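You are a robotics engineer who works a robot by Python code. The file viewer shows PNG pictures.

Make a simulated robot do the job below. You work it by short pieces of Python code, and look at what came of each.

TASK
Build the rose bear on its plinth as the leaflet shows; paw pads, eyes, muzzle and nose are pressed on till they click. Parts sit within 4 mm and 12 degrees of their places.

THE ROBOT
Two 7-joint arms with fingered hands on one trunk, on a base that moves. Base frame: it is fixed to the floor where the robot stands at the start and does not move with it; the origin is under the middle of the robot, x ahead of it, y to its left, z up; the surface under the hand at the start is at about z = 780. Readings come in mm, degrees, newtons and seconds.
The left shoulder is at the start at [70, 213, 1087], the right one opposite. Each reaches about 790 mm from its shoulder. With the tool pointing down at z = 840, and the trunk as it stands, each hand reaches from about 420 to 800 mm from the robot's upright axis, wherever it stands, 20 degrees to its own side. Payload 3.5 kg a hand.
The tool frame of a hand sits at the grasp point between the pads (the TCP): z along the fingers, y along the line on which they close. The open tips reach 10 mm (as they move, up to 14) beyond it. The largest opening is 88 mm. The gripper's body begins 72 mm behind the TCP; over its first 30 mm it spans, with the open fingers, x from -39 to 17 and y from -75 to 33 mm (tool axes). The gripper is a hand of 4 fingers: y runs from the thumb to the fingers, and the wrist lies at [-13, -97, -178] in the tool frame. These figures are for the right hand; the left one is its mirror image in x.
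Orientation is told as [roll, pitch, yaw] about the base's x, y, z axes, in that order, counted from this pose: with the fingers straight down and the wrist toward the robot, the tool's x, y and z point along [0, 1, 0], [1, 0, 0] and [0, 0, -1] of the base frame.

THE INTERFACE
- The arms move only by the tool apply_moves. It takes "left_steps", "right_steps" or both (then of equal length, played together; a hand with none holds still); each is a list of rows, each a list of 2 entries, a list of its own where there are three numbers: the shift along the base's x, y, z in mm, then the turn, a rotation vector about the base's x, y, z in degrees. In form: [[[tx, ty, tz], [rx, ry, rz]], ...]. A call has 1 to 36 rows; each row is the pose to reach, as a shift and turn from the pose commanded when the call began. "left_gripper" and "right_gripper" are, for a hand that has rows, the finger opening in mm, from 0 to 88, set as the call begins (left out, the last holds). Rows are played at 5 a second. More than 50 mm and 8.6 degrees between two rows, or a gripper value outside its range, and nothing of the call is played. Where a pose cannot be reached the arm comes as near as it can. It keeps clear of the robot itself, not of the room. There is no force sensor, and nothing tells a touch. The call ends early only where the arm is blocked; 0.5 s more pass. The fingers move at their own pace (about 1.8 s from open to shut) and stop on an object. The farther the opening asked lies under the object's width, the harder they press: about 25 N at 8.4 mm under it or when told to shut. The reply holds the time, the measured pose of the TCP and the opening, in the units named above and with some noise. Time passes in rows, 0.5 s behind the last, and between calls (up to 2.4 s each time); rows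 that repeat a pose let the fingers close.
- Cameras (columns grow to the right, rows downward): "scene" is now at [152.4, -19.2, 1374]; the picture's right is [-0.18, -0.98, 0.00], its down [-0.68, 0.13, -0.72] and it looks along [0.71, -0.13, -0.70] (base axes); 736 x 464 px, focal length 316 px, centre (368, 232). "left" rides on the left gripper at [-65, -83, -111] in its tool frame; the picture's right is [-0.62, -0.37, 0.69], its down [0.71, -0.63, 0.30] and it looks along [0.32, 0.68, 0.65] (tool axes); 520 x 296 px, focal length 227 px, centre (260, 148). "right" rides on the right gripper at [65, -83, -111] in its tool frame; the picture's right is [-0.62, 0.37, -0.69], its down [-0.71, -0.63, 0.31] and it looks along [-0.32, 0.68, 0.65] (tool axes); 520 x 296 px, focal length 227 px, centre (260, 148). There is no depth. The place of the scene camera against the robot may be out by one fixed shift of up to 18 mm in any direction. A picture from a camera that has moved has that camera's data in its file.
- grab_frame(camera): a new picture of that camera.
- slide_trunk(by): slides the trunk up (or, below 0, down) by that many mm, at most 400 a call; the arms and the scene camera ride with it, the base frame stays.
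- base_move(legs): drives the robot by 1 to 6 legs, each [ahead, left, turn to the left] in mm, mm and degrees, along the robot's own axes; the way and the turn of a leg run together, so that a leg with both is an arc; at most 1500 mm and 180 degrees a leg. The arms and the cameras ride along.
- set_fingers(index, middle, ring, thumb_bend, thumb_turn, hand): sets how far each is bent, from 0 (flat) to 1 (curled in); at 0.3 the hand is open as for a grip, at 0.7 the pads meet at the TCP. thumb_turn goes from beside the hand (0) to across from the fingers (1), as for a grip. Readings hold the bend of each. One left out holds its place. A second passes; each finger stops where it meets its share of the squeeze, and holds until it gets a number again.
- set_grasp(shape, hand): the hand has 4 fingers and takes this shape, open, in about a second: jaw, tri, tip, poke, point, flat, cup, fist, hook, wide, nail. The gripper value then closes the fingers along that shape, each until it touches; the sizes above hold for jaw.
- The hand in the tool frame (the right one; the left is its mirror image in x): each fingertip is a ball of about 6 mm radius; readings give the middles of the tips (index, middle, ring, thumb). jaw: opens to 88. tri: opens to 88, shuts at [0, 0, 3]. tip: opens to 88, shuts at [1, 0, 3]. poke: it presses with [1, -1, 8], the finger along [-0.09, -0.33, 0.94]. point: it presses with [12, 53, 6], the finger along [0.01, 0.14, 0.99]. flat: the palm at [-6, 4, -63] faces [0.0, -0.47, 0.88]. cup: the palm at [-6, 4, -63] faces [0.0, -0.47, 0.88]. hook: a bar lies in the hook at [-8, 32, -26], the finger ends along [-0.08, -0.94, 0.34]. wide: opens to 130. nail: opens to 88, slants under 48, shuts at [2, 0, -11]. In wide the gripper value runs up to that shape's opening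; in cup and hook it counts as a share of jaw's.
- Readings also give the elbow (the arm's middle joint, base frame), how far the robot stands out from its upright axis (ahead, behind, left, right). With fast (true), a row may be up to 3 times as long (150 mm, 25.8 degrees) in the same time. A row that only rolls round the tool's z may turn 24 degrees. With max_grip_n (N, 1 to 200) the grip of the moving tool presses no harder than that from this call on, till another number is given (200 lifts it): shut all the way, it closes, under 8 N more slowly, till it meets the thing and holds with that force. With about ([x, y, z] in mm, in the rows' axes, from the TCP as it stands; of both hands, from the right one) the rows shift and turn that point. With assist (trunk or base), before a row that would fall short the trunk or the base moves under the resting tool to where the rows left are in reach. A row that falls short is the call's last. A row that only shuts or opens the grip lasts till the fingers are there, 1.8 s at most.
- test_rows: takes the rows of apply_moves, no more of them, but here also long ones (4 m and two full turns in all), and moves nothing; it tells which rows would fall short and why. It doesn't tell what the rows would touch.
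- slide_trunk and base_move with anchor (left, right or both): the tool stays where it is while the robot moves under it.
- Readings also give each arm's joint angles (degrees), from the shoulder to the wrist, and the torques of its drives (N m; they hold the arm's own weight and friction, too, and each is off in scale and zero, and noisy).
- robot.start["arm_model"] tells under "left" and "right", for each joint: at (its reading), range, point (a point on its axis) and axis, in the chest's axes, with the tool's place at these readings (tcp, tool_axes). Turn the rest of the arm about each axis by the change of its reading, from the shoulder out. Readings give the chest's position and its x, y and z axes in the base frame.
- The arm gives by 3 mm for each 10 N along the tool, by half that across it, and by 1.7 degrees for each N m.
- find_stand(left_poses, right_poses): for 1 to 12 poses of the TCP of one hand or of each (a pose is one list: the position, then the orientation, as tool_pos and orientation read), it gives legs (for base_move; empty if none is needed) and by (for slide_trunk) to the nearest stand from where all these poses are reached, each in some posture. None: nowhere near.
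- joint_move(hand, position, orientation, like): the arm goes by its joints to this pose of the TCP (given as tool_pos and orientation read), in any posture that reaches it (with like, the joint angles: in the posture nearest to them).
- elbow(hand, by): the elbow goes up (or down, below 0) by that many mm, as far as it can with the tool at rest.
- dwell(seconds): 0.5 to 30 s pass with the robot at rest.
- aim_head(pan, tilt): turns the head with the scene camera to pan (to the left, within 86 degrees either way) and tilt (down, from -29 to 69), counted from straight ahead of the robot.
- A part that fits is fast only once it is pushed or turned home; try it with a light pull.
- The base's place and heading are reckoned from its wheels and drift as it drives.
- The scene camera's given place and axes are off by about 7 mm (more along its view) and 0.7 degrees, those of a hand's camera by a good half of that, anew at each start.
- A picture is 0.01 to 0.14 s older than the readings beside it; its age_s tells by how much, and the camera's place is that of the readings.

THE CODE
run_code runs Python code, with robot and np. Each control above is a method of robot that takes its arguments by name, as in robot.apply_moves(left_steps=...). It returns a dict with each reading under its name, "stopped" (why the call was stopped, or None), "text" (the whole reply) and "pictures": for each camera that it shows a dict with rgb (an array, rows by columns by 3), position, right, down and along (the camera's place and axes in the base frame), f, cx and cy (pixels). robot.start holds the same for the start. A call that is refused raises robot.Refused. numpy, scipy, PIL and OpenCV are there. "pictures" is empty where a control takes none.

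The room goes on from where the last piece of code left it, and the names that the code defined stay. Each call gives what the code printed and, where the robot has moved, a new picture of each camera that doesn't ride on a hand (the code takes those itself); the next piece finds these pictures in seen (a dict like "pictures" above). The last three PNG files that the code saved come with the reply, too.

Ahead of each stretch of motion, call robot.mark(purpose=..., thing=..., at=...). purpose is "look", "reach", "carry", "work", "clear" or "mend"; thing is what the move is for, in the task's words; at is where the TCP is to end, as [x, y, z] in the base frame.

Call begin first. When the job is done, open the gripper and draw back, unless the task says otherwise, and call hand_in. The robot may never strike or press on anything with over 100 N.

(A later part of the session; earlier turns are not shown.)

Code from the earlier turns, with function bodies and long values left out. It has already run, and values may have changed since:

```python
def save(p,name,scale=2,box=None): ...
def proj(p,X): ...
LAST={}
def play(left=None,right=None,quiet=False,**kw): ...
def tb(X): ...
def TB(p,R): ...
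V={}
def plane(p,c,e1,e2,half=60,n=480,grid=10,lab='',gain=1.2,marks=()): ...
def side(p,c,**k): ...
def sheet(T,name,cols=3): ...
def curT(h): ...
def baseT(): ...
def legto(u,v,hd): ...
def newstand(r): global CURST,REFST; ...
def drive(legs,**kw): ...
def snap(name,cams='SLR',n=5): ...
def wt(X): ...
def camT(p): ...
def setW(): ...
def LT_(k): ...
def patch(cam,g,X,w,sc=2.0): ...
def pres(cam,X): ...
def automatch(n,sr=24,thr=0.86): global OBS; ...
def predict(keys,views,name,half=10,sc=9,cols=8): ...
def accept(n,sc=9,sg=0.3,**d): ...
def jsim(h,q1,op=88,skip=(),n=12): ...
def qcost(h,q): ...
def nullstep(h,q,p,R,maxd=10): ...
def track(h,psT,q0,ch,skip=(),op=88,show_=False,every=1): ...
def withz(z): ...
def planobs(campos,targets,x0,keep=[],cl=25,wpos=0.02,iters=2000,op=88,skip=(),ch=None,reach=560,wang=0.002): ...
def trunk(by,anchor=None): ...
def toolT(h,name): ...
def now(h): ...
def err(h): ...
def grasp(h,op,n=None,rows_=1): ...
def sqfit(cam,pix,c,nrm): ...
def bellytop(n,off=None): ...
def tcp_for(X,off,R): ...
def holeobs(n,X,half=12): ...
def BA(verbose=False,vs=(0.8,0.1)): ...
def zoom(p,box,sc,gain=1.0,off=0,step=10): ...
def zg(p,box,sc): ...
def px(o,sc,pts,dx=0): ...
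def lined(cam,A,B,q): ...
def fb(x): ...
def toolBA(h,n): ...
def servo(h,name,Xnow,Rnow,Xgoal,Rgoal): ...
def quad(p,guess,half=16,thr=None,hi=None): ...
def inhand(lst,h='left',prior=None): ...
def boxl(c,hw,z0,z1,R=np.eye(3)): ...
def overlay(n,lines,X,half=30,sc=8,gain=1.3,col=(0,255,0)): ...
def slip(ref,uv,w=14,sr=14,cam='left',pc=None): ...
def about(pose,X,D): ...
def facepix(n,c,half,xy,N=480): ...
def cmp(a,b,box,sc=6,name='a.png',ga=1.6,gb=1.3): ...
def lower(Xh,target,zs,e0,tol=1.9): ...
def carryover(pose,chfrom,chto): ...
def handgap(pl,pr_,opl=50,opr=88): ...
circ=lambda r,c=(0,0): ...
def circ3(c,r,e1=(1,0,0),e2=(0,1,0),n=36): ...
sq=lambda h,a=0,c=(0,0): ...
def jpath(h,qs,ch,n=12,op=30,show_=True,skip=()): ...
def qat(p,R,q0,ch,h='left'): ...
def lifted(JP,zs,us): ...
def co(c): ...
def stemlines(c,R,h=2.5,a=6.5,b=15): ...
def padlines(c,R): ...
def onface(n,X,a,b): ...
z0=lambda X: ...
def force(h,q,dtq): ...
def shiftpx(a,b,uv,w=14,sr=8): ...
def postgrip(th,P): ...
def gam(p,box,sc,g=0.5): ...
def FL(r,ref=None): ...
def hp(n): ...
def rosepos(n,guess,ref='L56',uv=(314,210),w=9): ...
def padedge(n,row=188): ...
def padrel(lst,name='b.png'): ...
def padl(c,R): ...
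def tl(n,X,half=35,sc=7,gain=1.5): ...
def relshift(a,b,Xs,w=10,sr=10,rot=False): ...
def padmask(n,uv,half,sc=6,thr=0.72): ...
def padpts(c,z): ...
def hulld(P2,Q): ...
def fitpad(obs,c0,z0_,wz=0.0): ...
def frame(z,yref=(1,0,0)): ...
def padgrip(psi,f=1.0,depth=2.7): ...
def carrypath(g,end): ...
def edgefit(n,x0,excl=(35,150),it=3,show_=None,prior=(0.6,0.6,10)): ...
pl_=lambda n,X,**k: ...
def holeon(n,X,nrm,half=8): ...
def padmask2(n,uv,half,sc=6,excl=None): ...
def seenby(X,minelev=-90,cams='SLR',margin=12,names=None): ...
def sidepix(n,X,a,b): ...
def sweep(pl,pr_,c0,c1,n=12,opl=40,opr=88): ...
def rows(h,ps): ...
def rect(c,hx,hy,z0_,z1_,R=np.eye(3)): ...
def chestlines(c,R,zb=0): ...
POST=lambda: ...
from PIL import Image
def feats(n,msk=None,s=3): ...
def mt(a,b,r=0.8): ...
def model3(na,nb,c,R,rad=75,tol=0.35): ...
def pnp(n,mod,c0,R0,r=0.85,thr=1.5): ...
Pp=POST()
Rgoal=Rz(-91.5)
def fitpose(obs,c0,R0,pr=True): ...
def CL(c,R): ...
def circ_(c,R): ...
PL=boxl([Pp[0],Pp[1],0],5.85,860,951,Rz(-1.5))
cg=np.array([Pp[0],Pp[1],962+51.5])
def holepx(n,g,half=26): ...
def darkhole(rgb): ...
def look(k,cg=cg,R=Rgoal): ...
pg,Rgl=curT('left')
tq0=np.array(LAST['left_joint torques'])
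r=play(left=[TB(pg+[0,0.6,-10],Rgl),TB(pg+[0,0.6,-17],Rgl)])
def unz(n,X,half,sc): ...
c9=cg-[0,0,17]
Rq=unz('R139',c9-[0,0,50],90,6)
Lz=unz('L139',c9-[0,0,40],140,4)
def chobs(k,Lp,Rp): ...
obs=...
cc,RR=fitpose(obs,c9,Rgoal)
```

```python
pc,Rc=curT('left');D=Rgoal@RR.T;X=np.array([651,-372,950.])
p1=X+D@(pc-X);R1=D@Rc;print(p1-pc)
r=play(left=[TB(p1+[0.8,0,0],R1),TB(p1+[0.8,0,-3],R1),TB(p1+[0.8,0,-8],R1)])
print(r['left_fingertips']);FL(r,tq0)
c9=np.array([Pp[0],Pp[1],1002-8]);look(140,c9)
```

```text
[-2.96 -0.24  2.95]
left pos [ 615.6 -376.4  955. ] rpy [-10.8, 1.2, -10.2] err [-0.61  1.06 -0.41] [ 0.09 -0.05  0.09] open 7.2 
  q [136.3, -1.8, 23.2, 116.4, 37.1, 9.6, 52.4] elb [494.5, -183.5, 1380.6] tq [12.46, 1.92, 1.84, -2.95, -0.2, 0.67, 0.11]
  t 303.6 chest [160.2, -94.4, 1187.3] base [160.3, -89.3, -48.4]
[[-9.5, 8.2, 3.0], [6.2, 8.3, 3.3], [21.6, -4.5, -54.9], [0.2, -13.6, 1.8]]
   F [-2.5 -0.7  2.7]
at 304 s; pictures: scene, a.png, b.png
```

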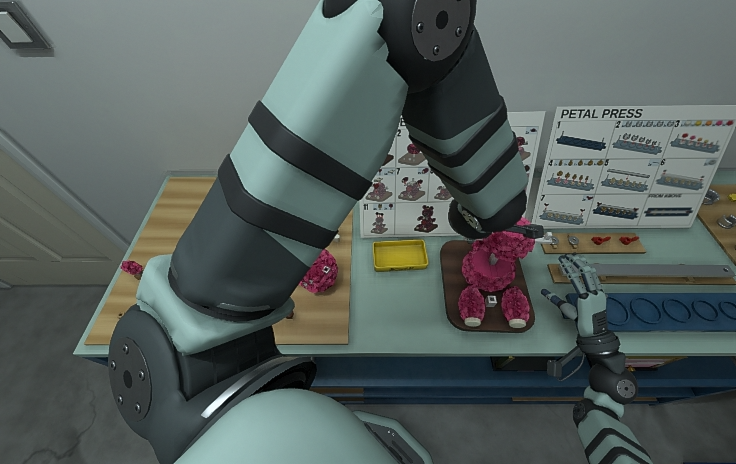

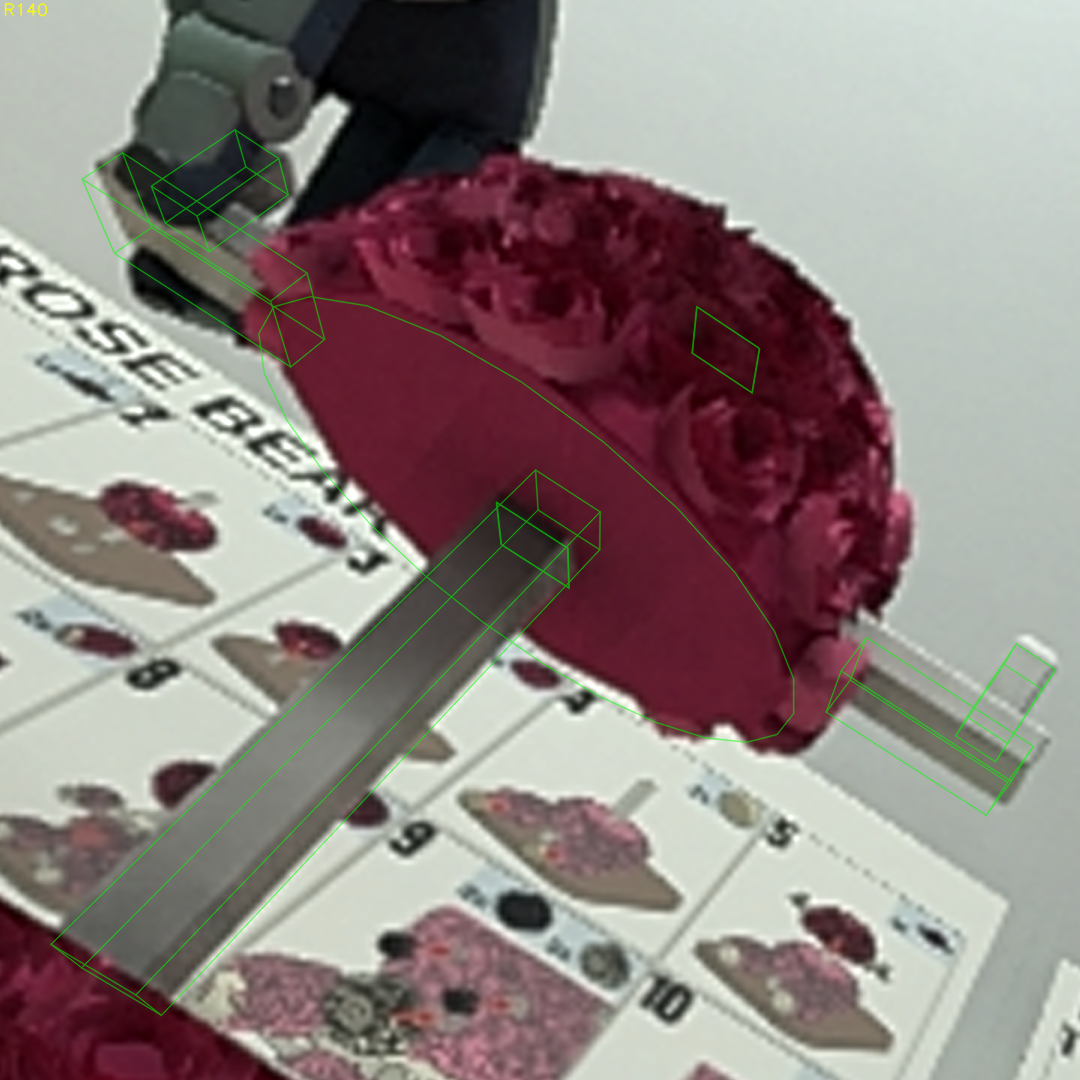

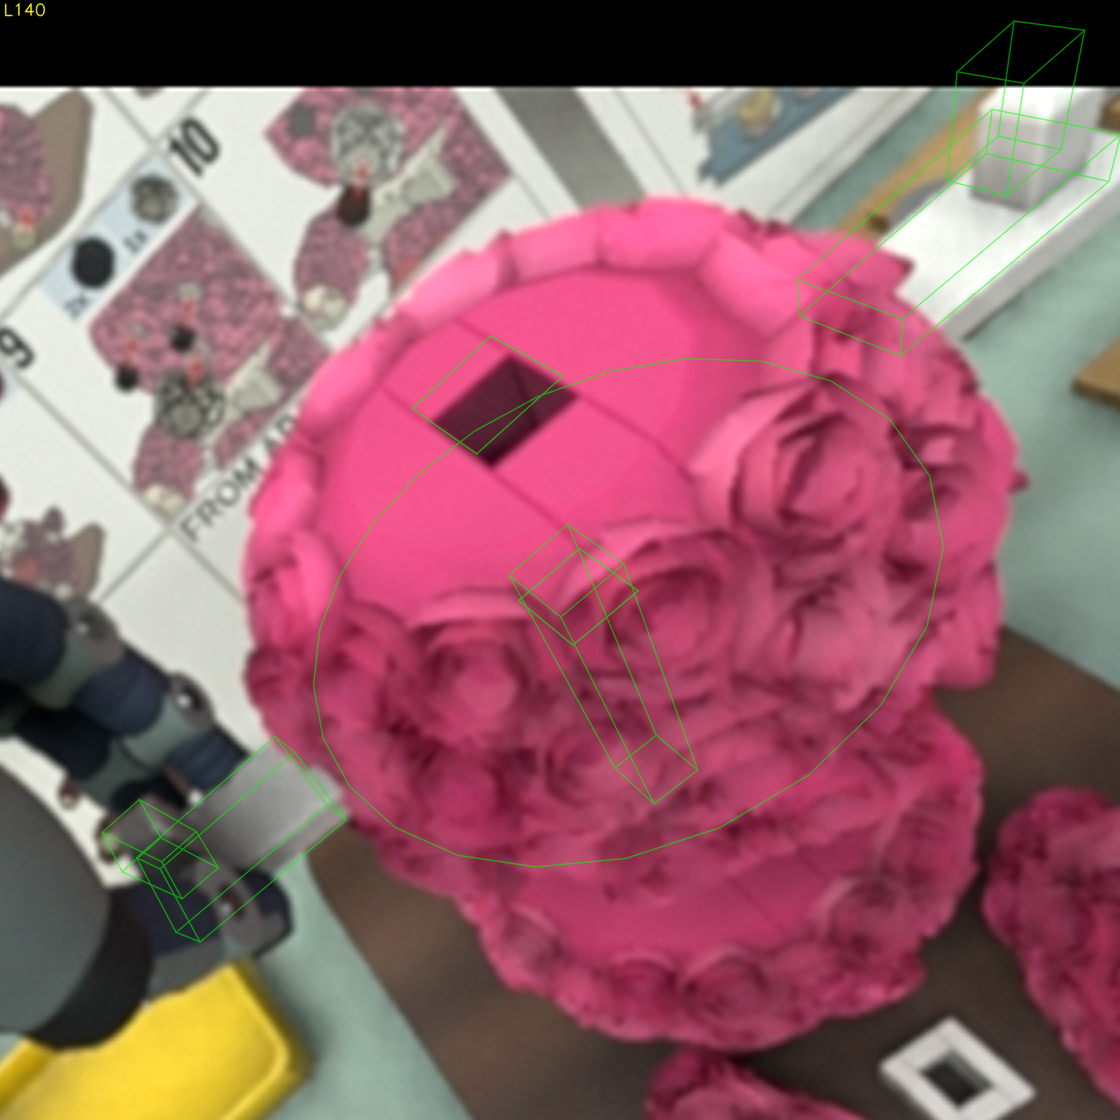

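```python
pc,Rc=curT('left');pc=pc+[1.2,0,0]
r=play(left=[TB(pc+[0,0,-d],Rc) for d in (5,12,20,29,38,45)])
print(r['left_fingertips']);FL(r,tq0)
c9=np.array([Pp[0],Pp[1],1002-8-45]);look(141,c9)
```

```text
left pos [ 616.5 -378.1  908.8] rpy [-10.9, 1.2, -10.3] err [-0.9  -0.5  -1.61] [-0.01 -0.03 -0.01] open 1.9 
  q [128.4, -3.5, 21.3, 113.6, 36.6, 15.1, 54.0] elb [506.2, -206.3, 1350.8] tq [12.35, 1.44, 0.51, -2.58, 0.54, 0.43, 0.08]
  t 305.2 chest [159.8, -95.0, 1187.3] base [160.3, -89.4, -48.4]
[[-4.8, 6.5, 2.4], [7.3, 1.4, 0.8], [21.6, -5.4, -51.5], [0.0, -1.8, 0.6]]
   F [-1.2  1.3  2.7]
at 305 s; pictures: scene, a.png, b.png
```

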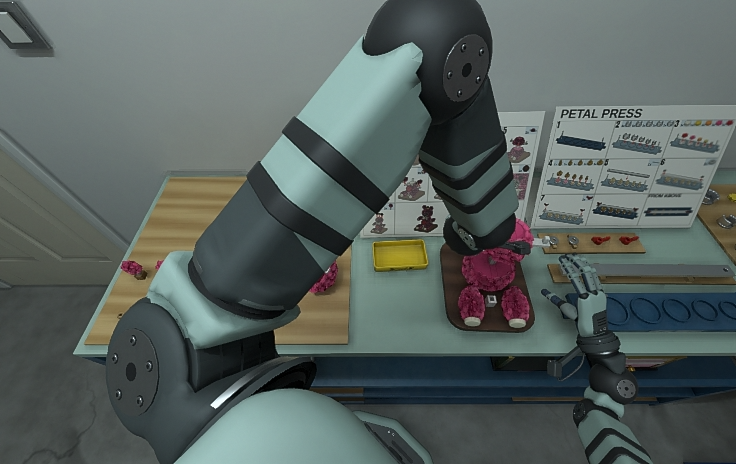

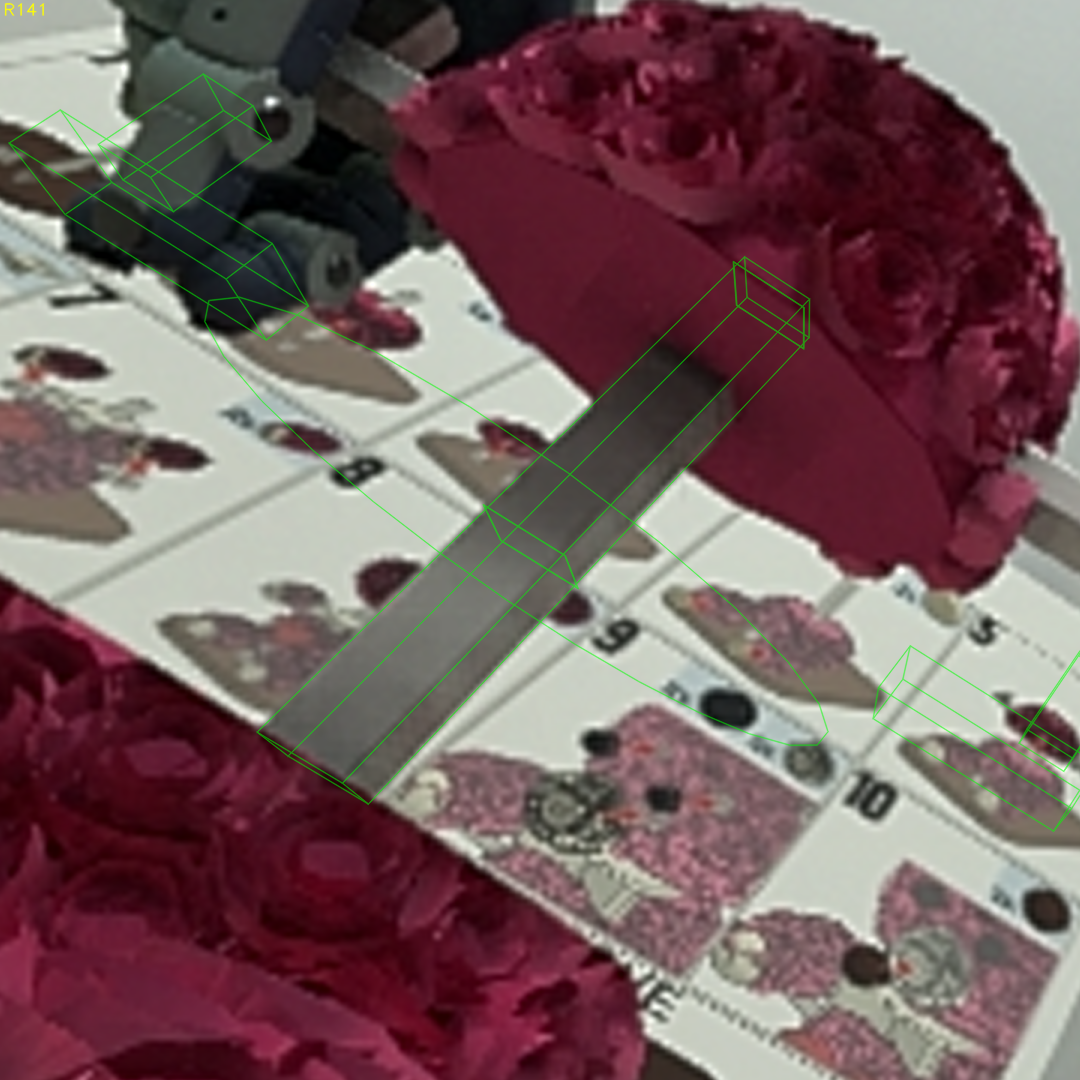

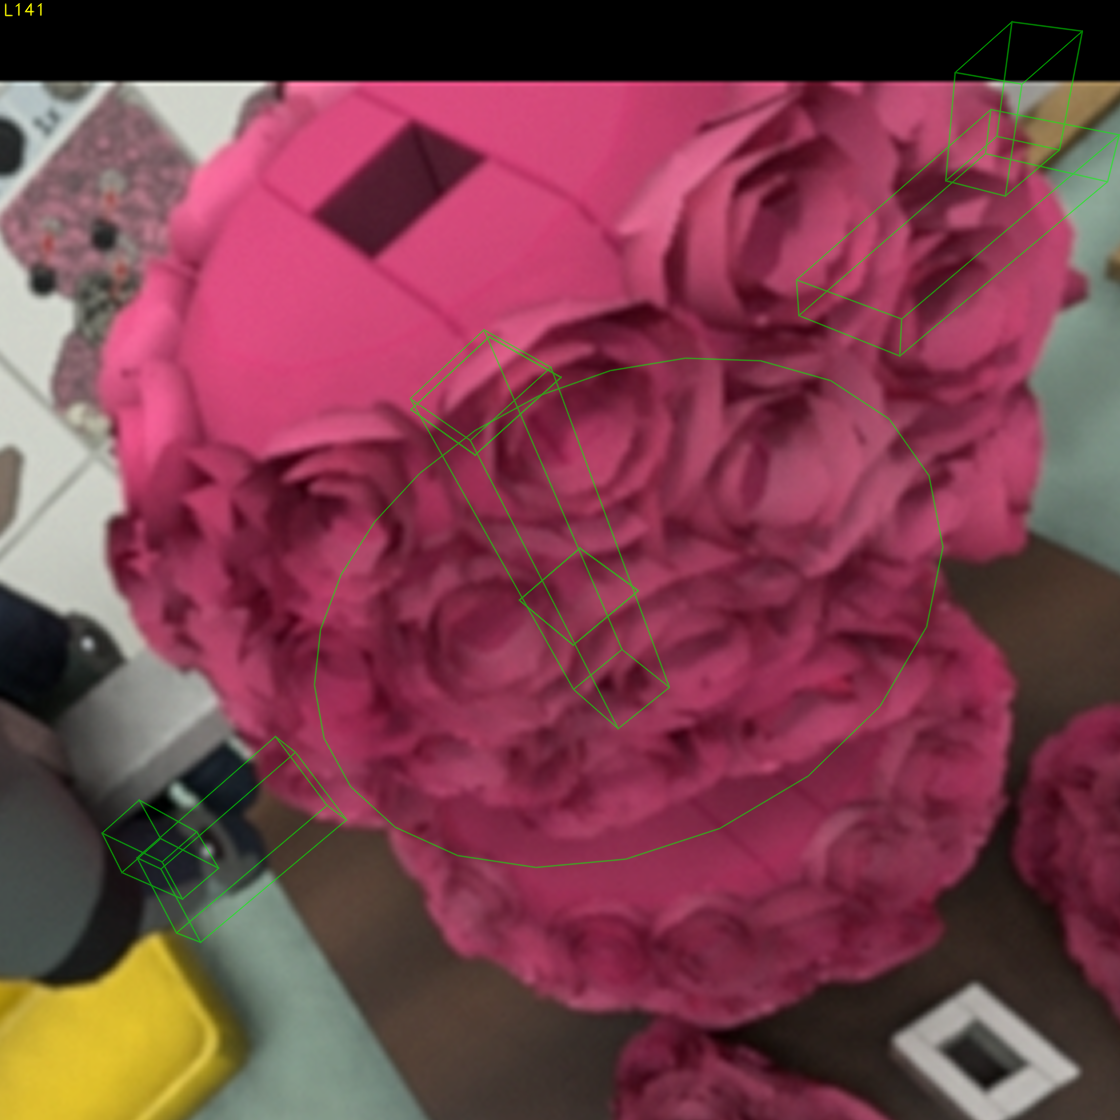

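```python
snap('142','SLR',4)
save(V['L142'],'a.png',3)
c9=np.array([Pp[0],Pp[1],984.5])
Image.fromarray(overlay('R142',CL(c9,Rgoal)+PL,c9-[0,-10,40],half=100,sc=6,gain=1.8)).save('b.png')
Image.fromarray(zoom(V['S142'],(420,190,600,340),6,1.3)).save('c.png')
```

```text
at 305 s; pictures: a.png, b.png, c.png
```

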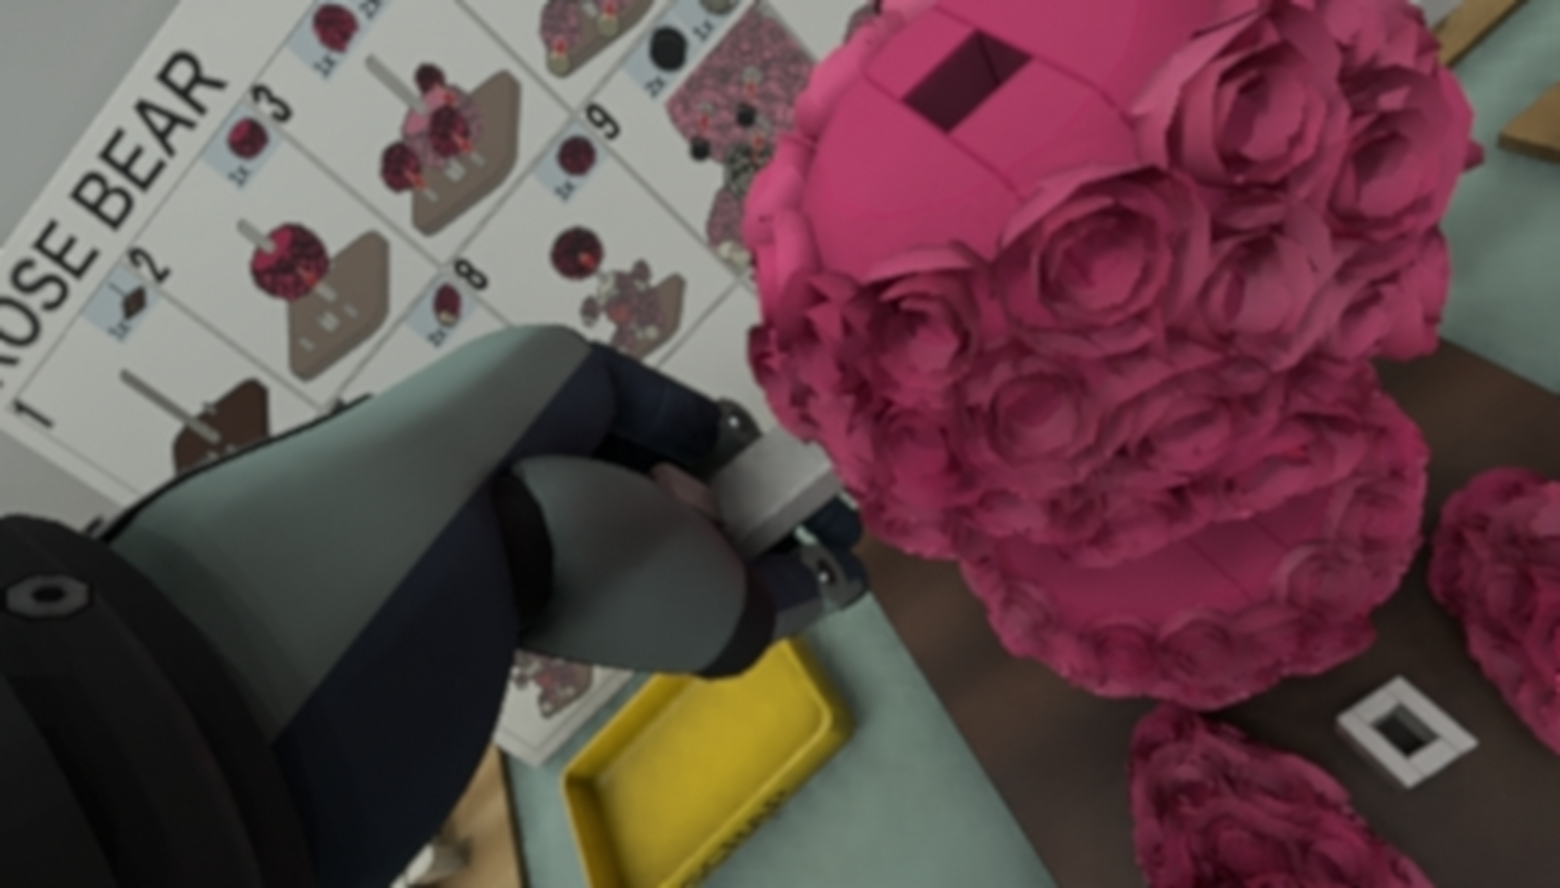

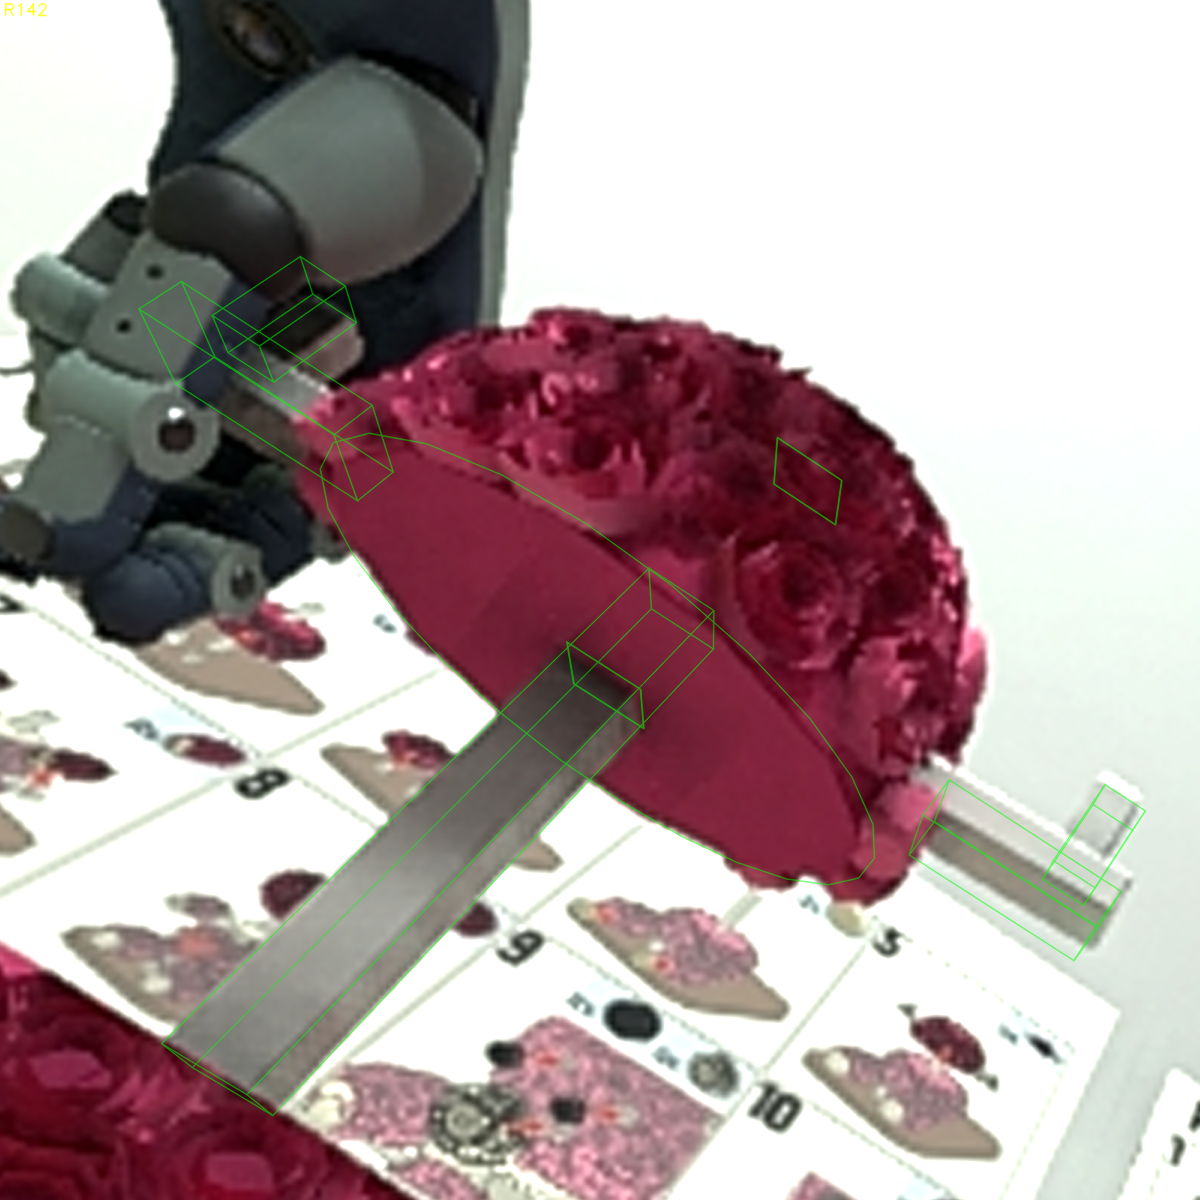

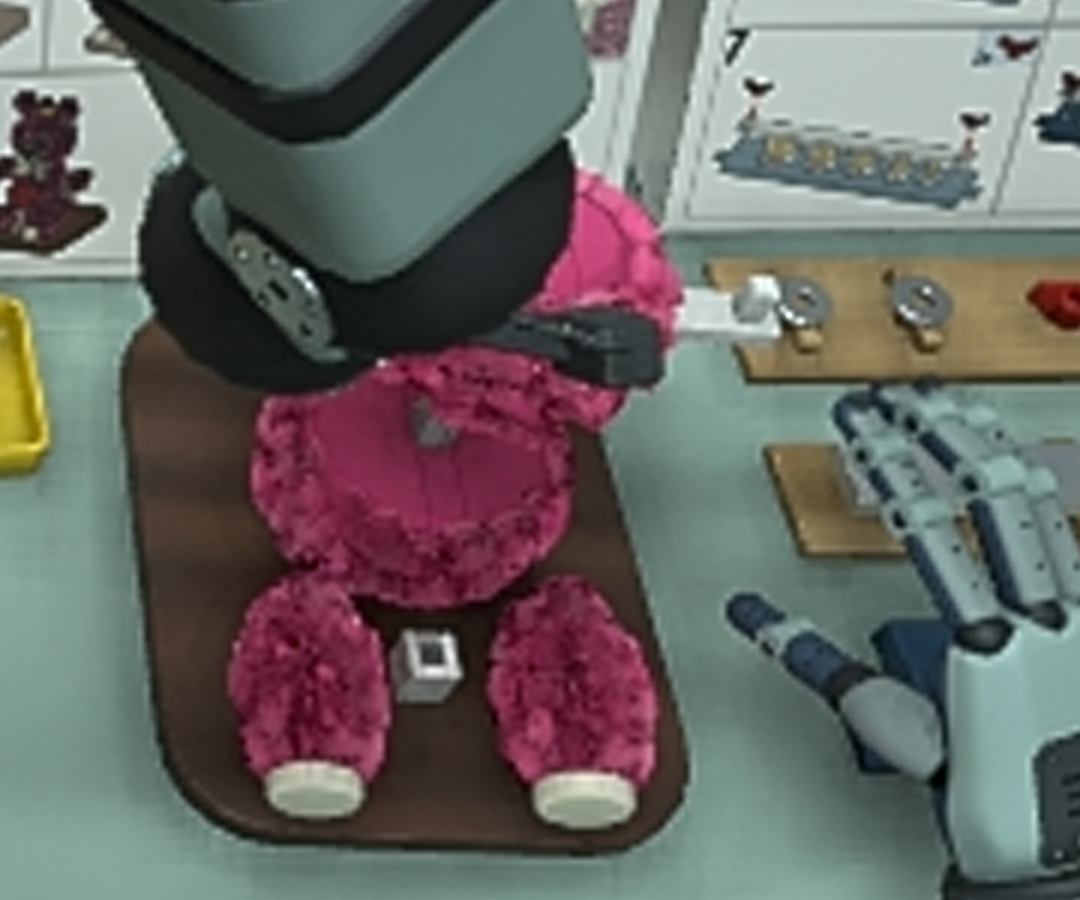

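```python
pc,Rc=curT('left')
robot.mark(purpose='mend',thing='chest',at=tb(pc+[0,2,14]).round().tolist())
r=play(left=[TB(pc+[0,1,6],Rc),TB(pc+[0,2,12],Rc),TB(pc+[0,2,14],Rc)],left_gripper=9,max_grip_n=6)
print(r['left_fingertips']);FL(r,tq0)
snap('143','LR',3)
save(V['L143'],'a.png',3)
Image.fromarray(overlay('R143',CL(c9,Rgoal)+PL,c9-[0,-10,60],half=100,sc=6,gain=1.5)).save('b.png')
```

```text
left pos [ 617.1 -375.3  924.7] rpy [-10.9, 1.2, -10.3] err [-0.53  0.32  0.29] [-0.01 -0.03 -0.01] open 8.2 
  q [131.0, -2.7, 21.6, 114.9, 36.5, 13.8, 53.3] elb [502.4, -199.2, 1360.2] tq [12.53, 2.43, 0.66, -2.51, 0.5, 0.4, 0.09]
  t 306.3 chest [160.0, -95.0, 1187.3] base [160.2, -89.3, -48.4]
[[-6.8, 9.1, 2.5], [6.7, 9.9, 2.8], [20.3, -6.2, -46.4], [-0.3, -12.0, 3.1]]
   F [-1.4  1.9  3.5]
at 306 s; pictures: scene, a.png, b.png
```

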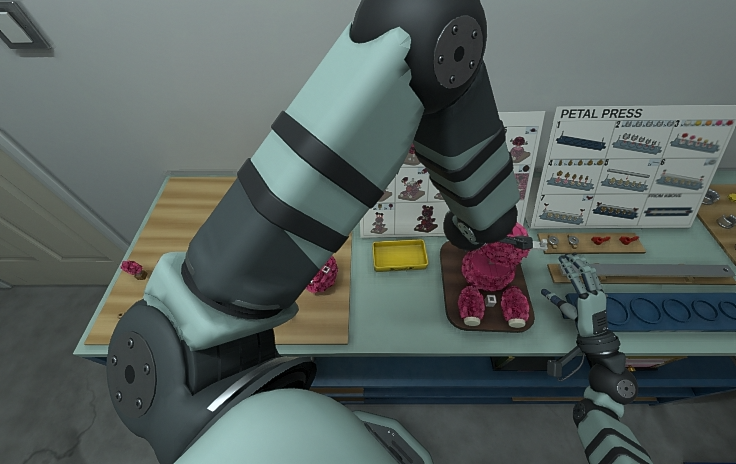

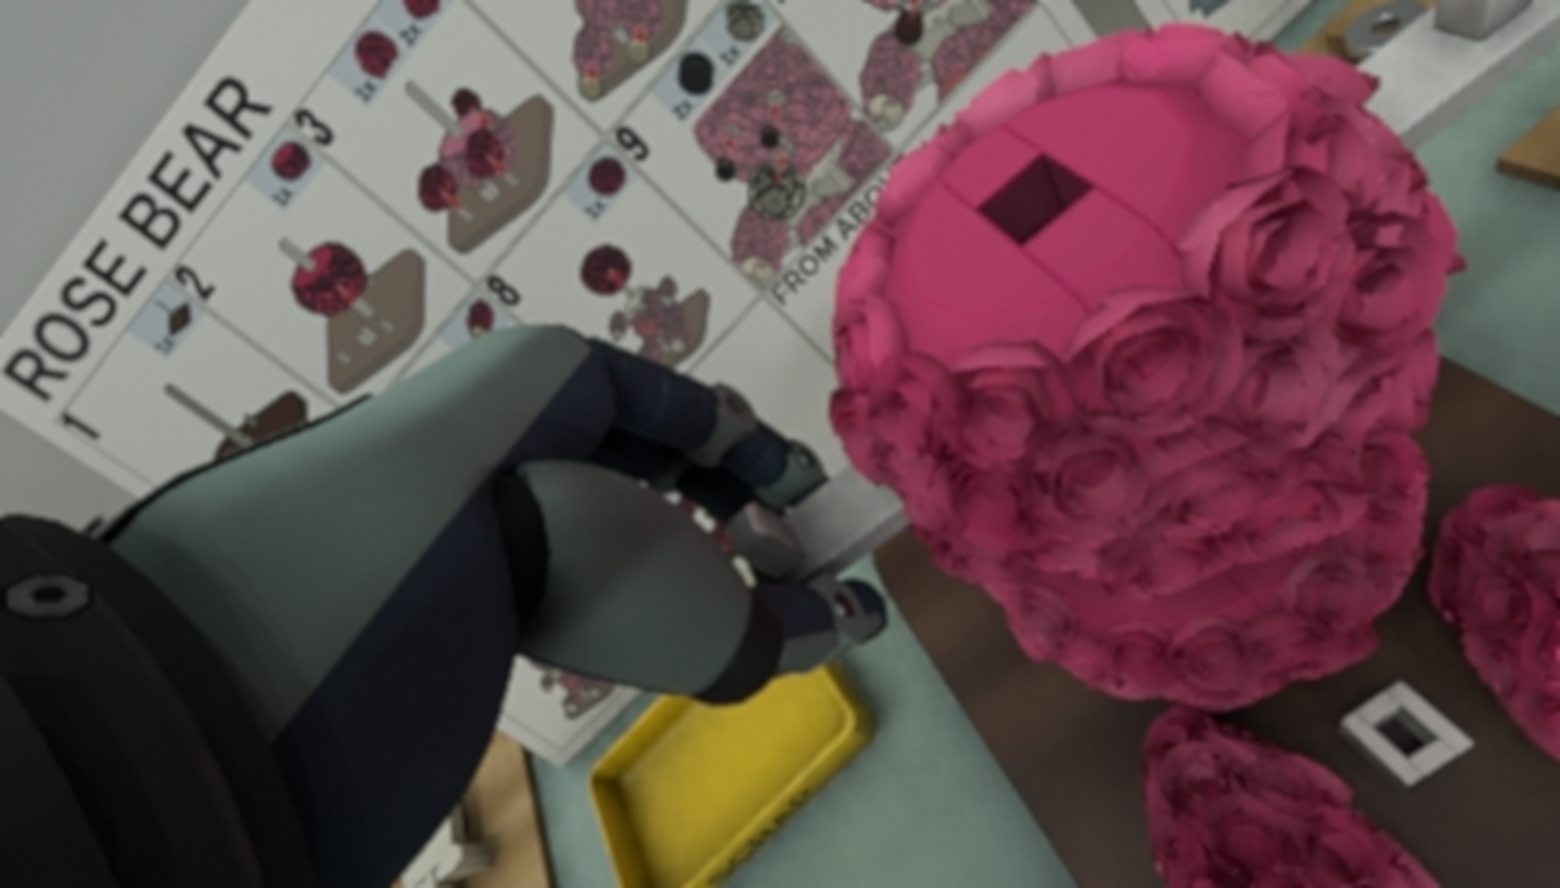

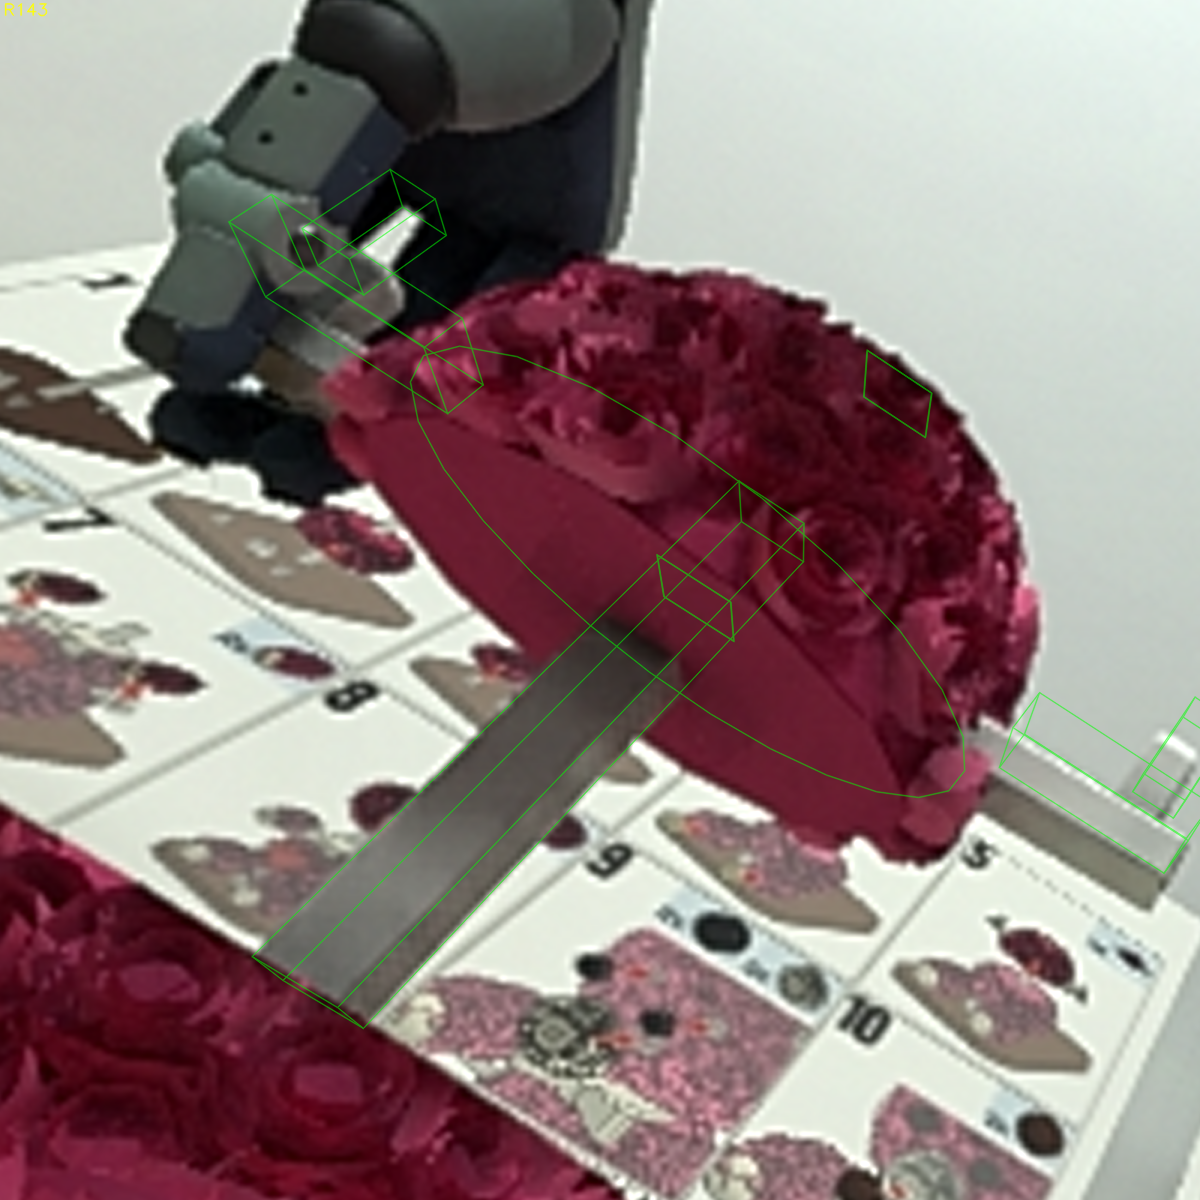

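```python
pc,Rc=curT('left');print(pc)
robot.mark(purpose='carry',thing='chest',at=tb(pc+[0,2,-62]).round().tolist())
r=play(left=[TB(pc+[0,d/30,-d],Rc) for d in (4,11,20,30,40,49,56,60,62)])
print(r['left_fingertips']);FL(r,tq0)
snap('144','LR',3)
save(V['L144'],'a.png',3)
c9=np.array([Pp[0],Pp[1],857+51.5])
Image.fromarray(overlay('R144',CL(c9,Rgoal)+PL,c9-[0,10,20],half=100,sc=6,gain=1.5)).save('b.png')
```

```text
[ 657.85 -300.51  924.41]
left pos [ 617.3 -372.2  862.1] rpy [-10.9, 1.2, -10.3] err [-0.57  1.36 -0.31] [-0.01 -0.03 -0.01] open 7.7 
  q [120.0, -4.8, 19.1, 110.4, 36.2, 20.4, 55.4] elb [514.1, -227.1, 1312.0] tq [12.91, 1.05, 0.34, -1.8, 0.56, 0.43, 0.11]
  t 308.4 chest [160.7, -95.3, 1187.3] base [160.3, -89.3, -48.4]
[[-7.6, 10.9, 3.3], [6.7, 9.9, 2.8], [20.3, -6.2, -46.4], [-0.7, -10.7, 3.2]]
   F [-3.2  3.3  6.2]
at 308 s; pictures: scene, a.png, b.png
```

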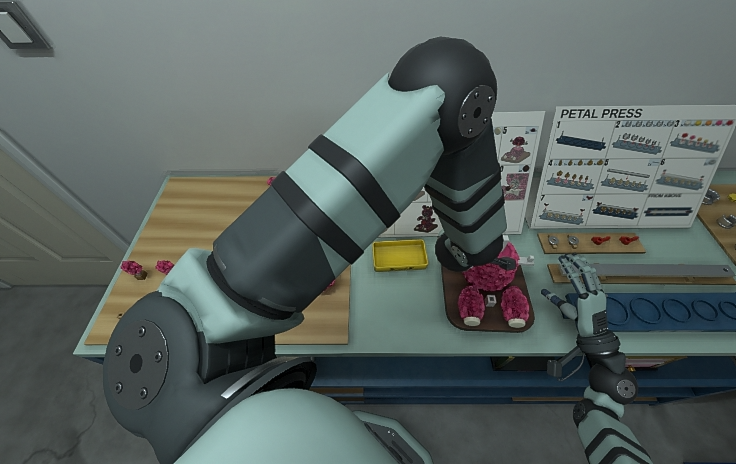

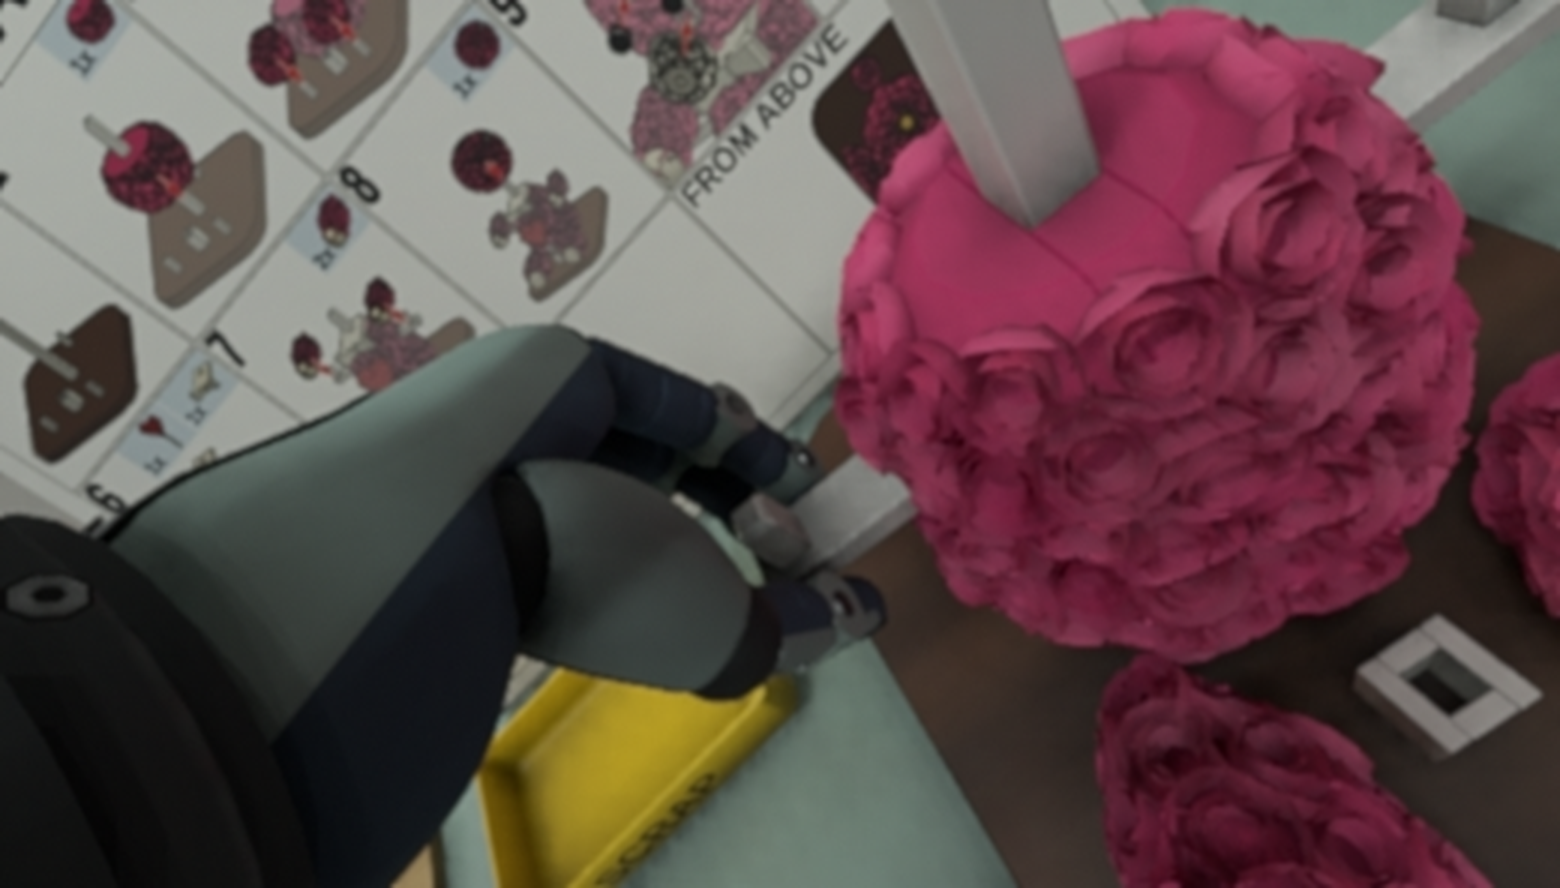

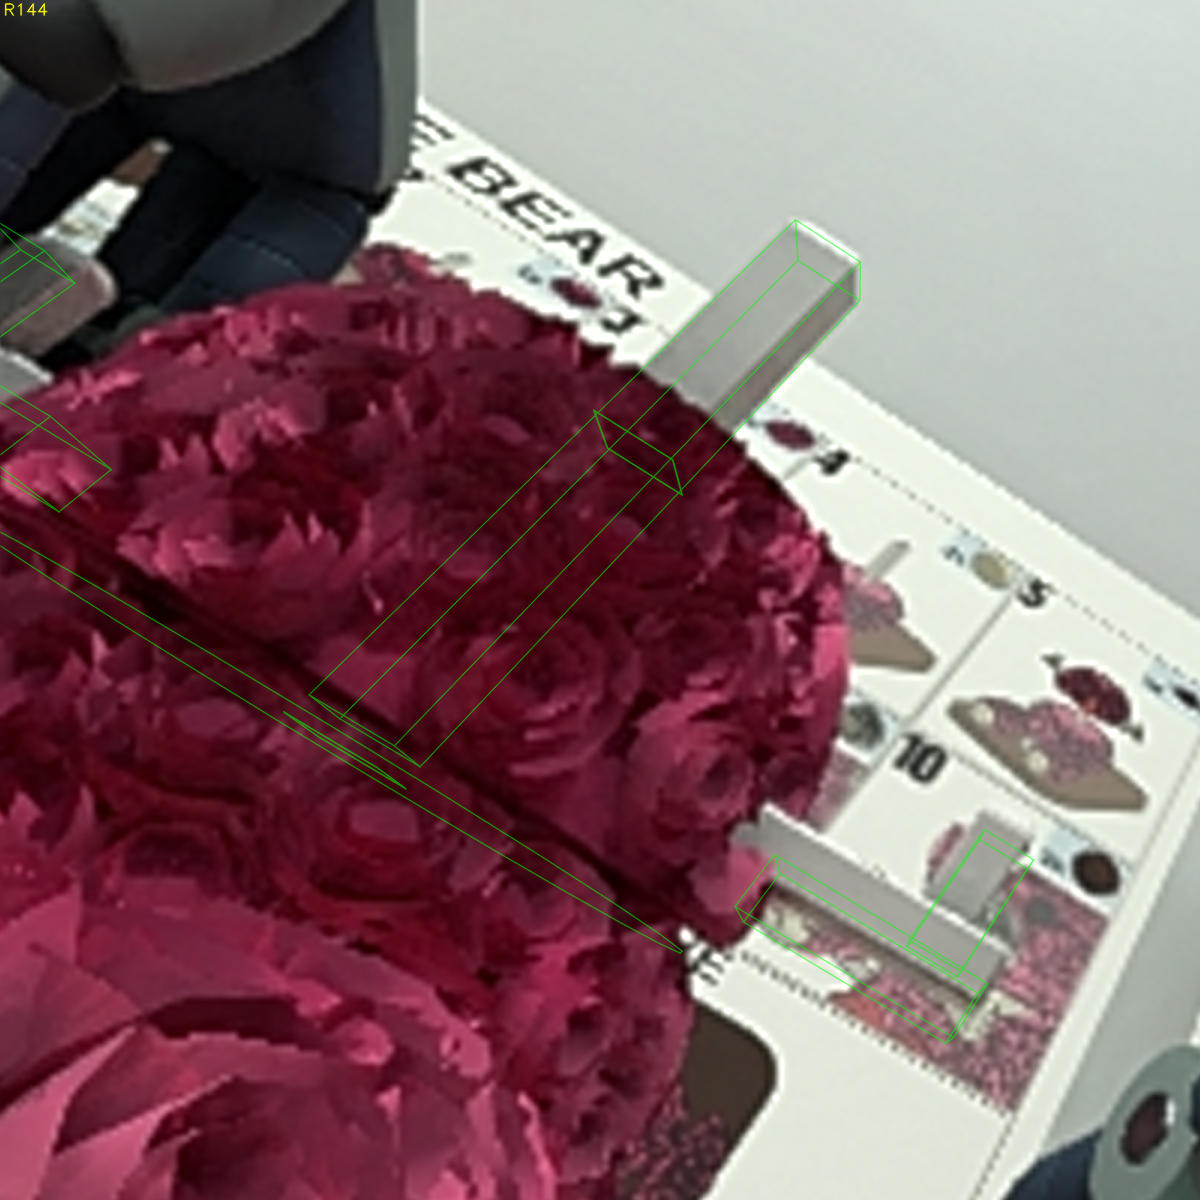

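```python
Xh=np.array([648,253,845.])
sb=seenby(Xh);print(sb[:30])
```

```text
[('L18', 137, 35, -88), ('L19', 137, 35, -88), ('L17', 210, 60, -91), ('L38', 245, 35, -16), ('L37', 336, 53, -15), ('L0', 452, 42, 33), ('R1', 540, 18, 55), ('S6', 723, 45, 45), ('R99', 731, 5, 80), ('R108', 731, 5, 80), ('R109', 731, 5, 80), ('R110', 731, 5, 80), ('R106', 732, 5, 80), ('R118', 732, 5, 80), ('R119', 732, 5, 80), ('R124', 732, 5, 80), ('R125', 732, 5, 80), ('R112', 733, 5, 80), ('R113', 733, 5, 80), ('R114', 733, 5, 80), ('R115', 733, 5, 80), ('R126', 733, 5, 80), ('R105', 734, 5, 80), ('S93', 755, 40, 35), ('S89', 756, 40, 35), ('S88', 757, 40, 34), ('S5', 762, 42, 52), ('S2', 770, 40, 24), ('S3', 771, 40, 24), ('R128', 773, 17, 77)]
at 308 s; pictures: none, as the robot has not moved
```

```python
T=[side(V[n],[648,253,840],half=60,n=480,gain=1.4,lab=n) for n in ('L18','L17','L38','L37','L0','S6')]
sheet(T,'a.png',3)
T=[plane(V[n],[643,253,840],[0,-1,0],[0,0,1],half=60,n=480,gain=1.4,lab=n) for n in ('L38','L37','L0')]
sheet(T,'b.png',3)
print(V['L144']['rgb'].shape)
```

```text
(296, 520, 3)
at 308 s; pictures: a.png, b.png
```

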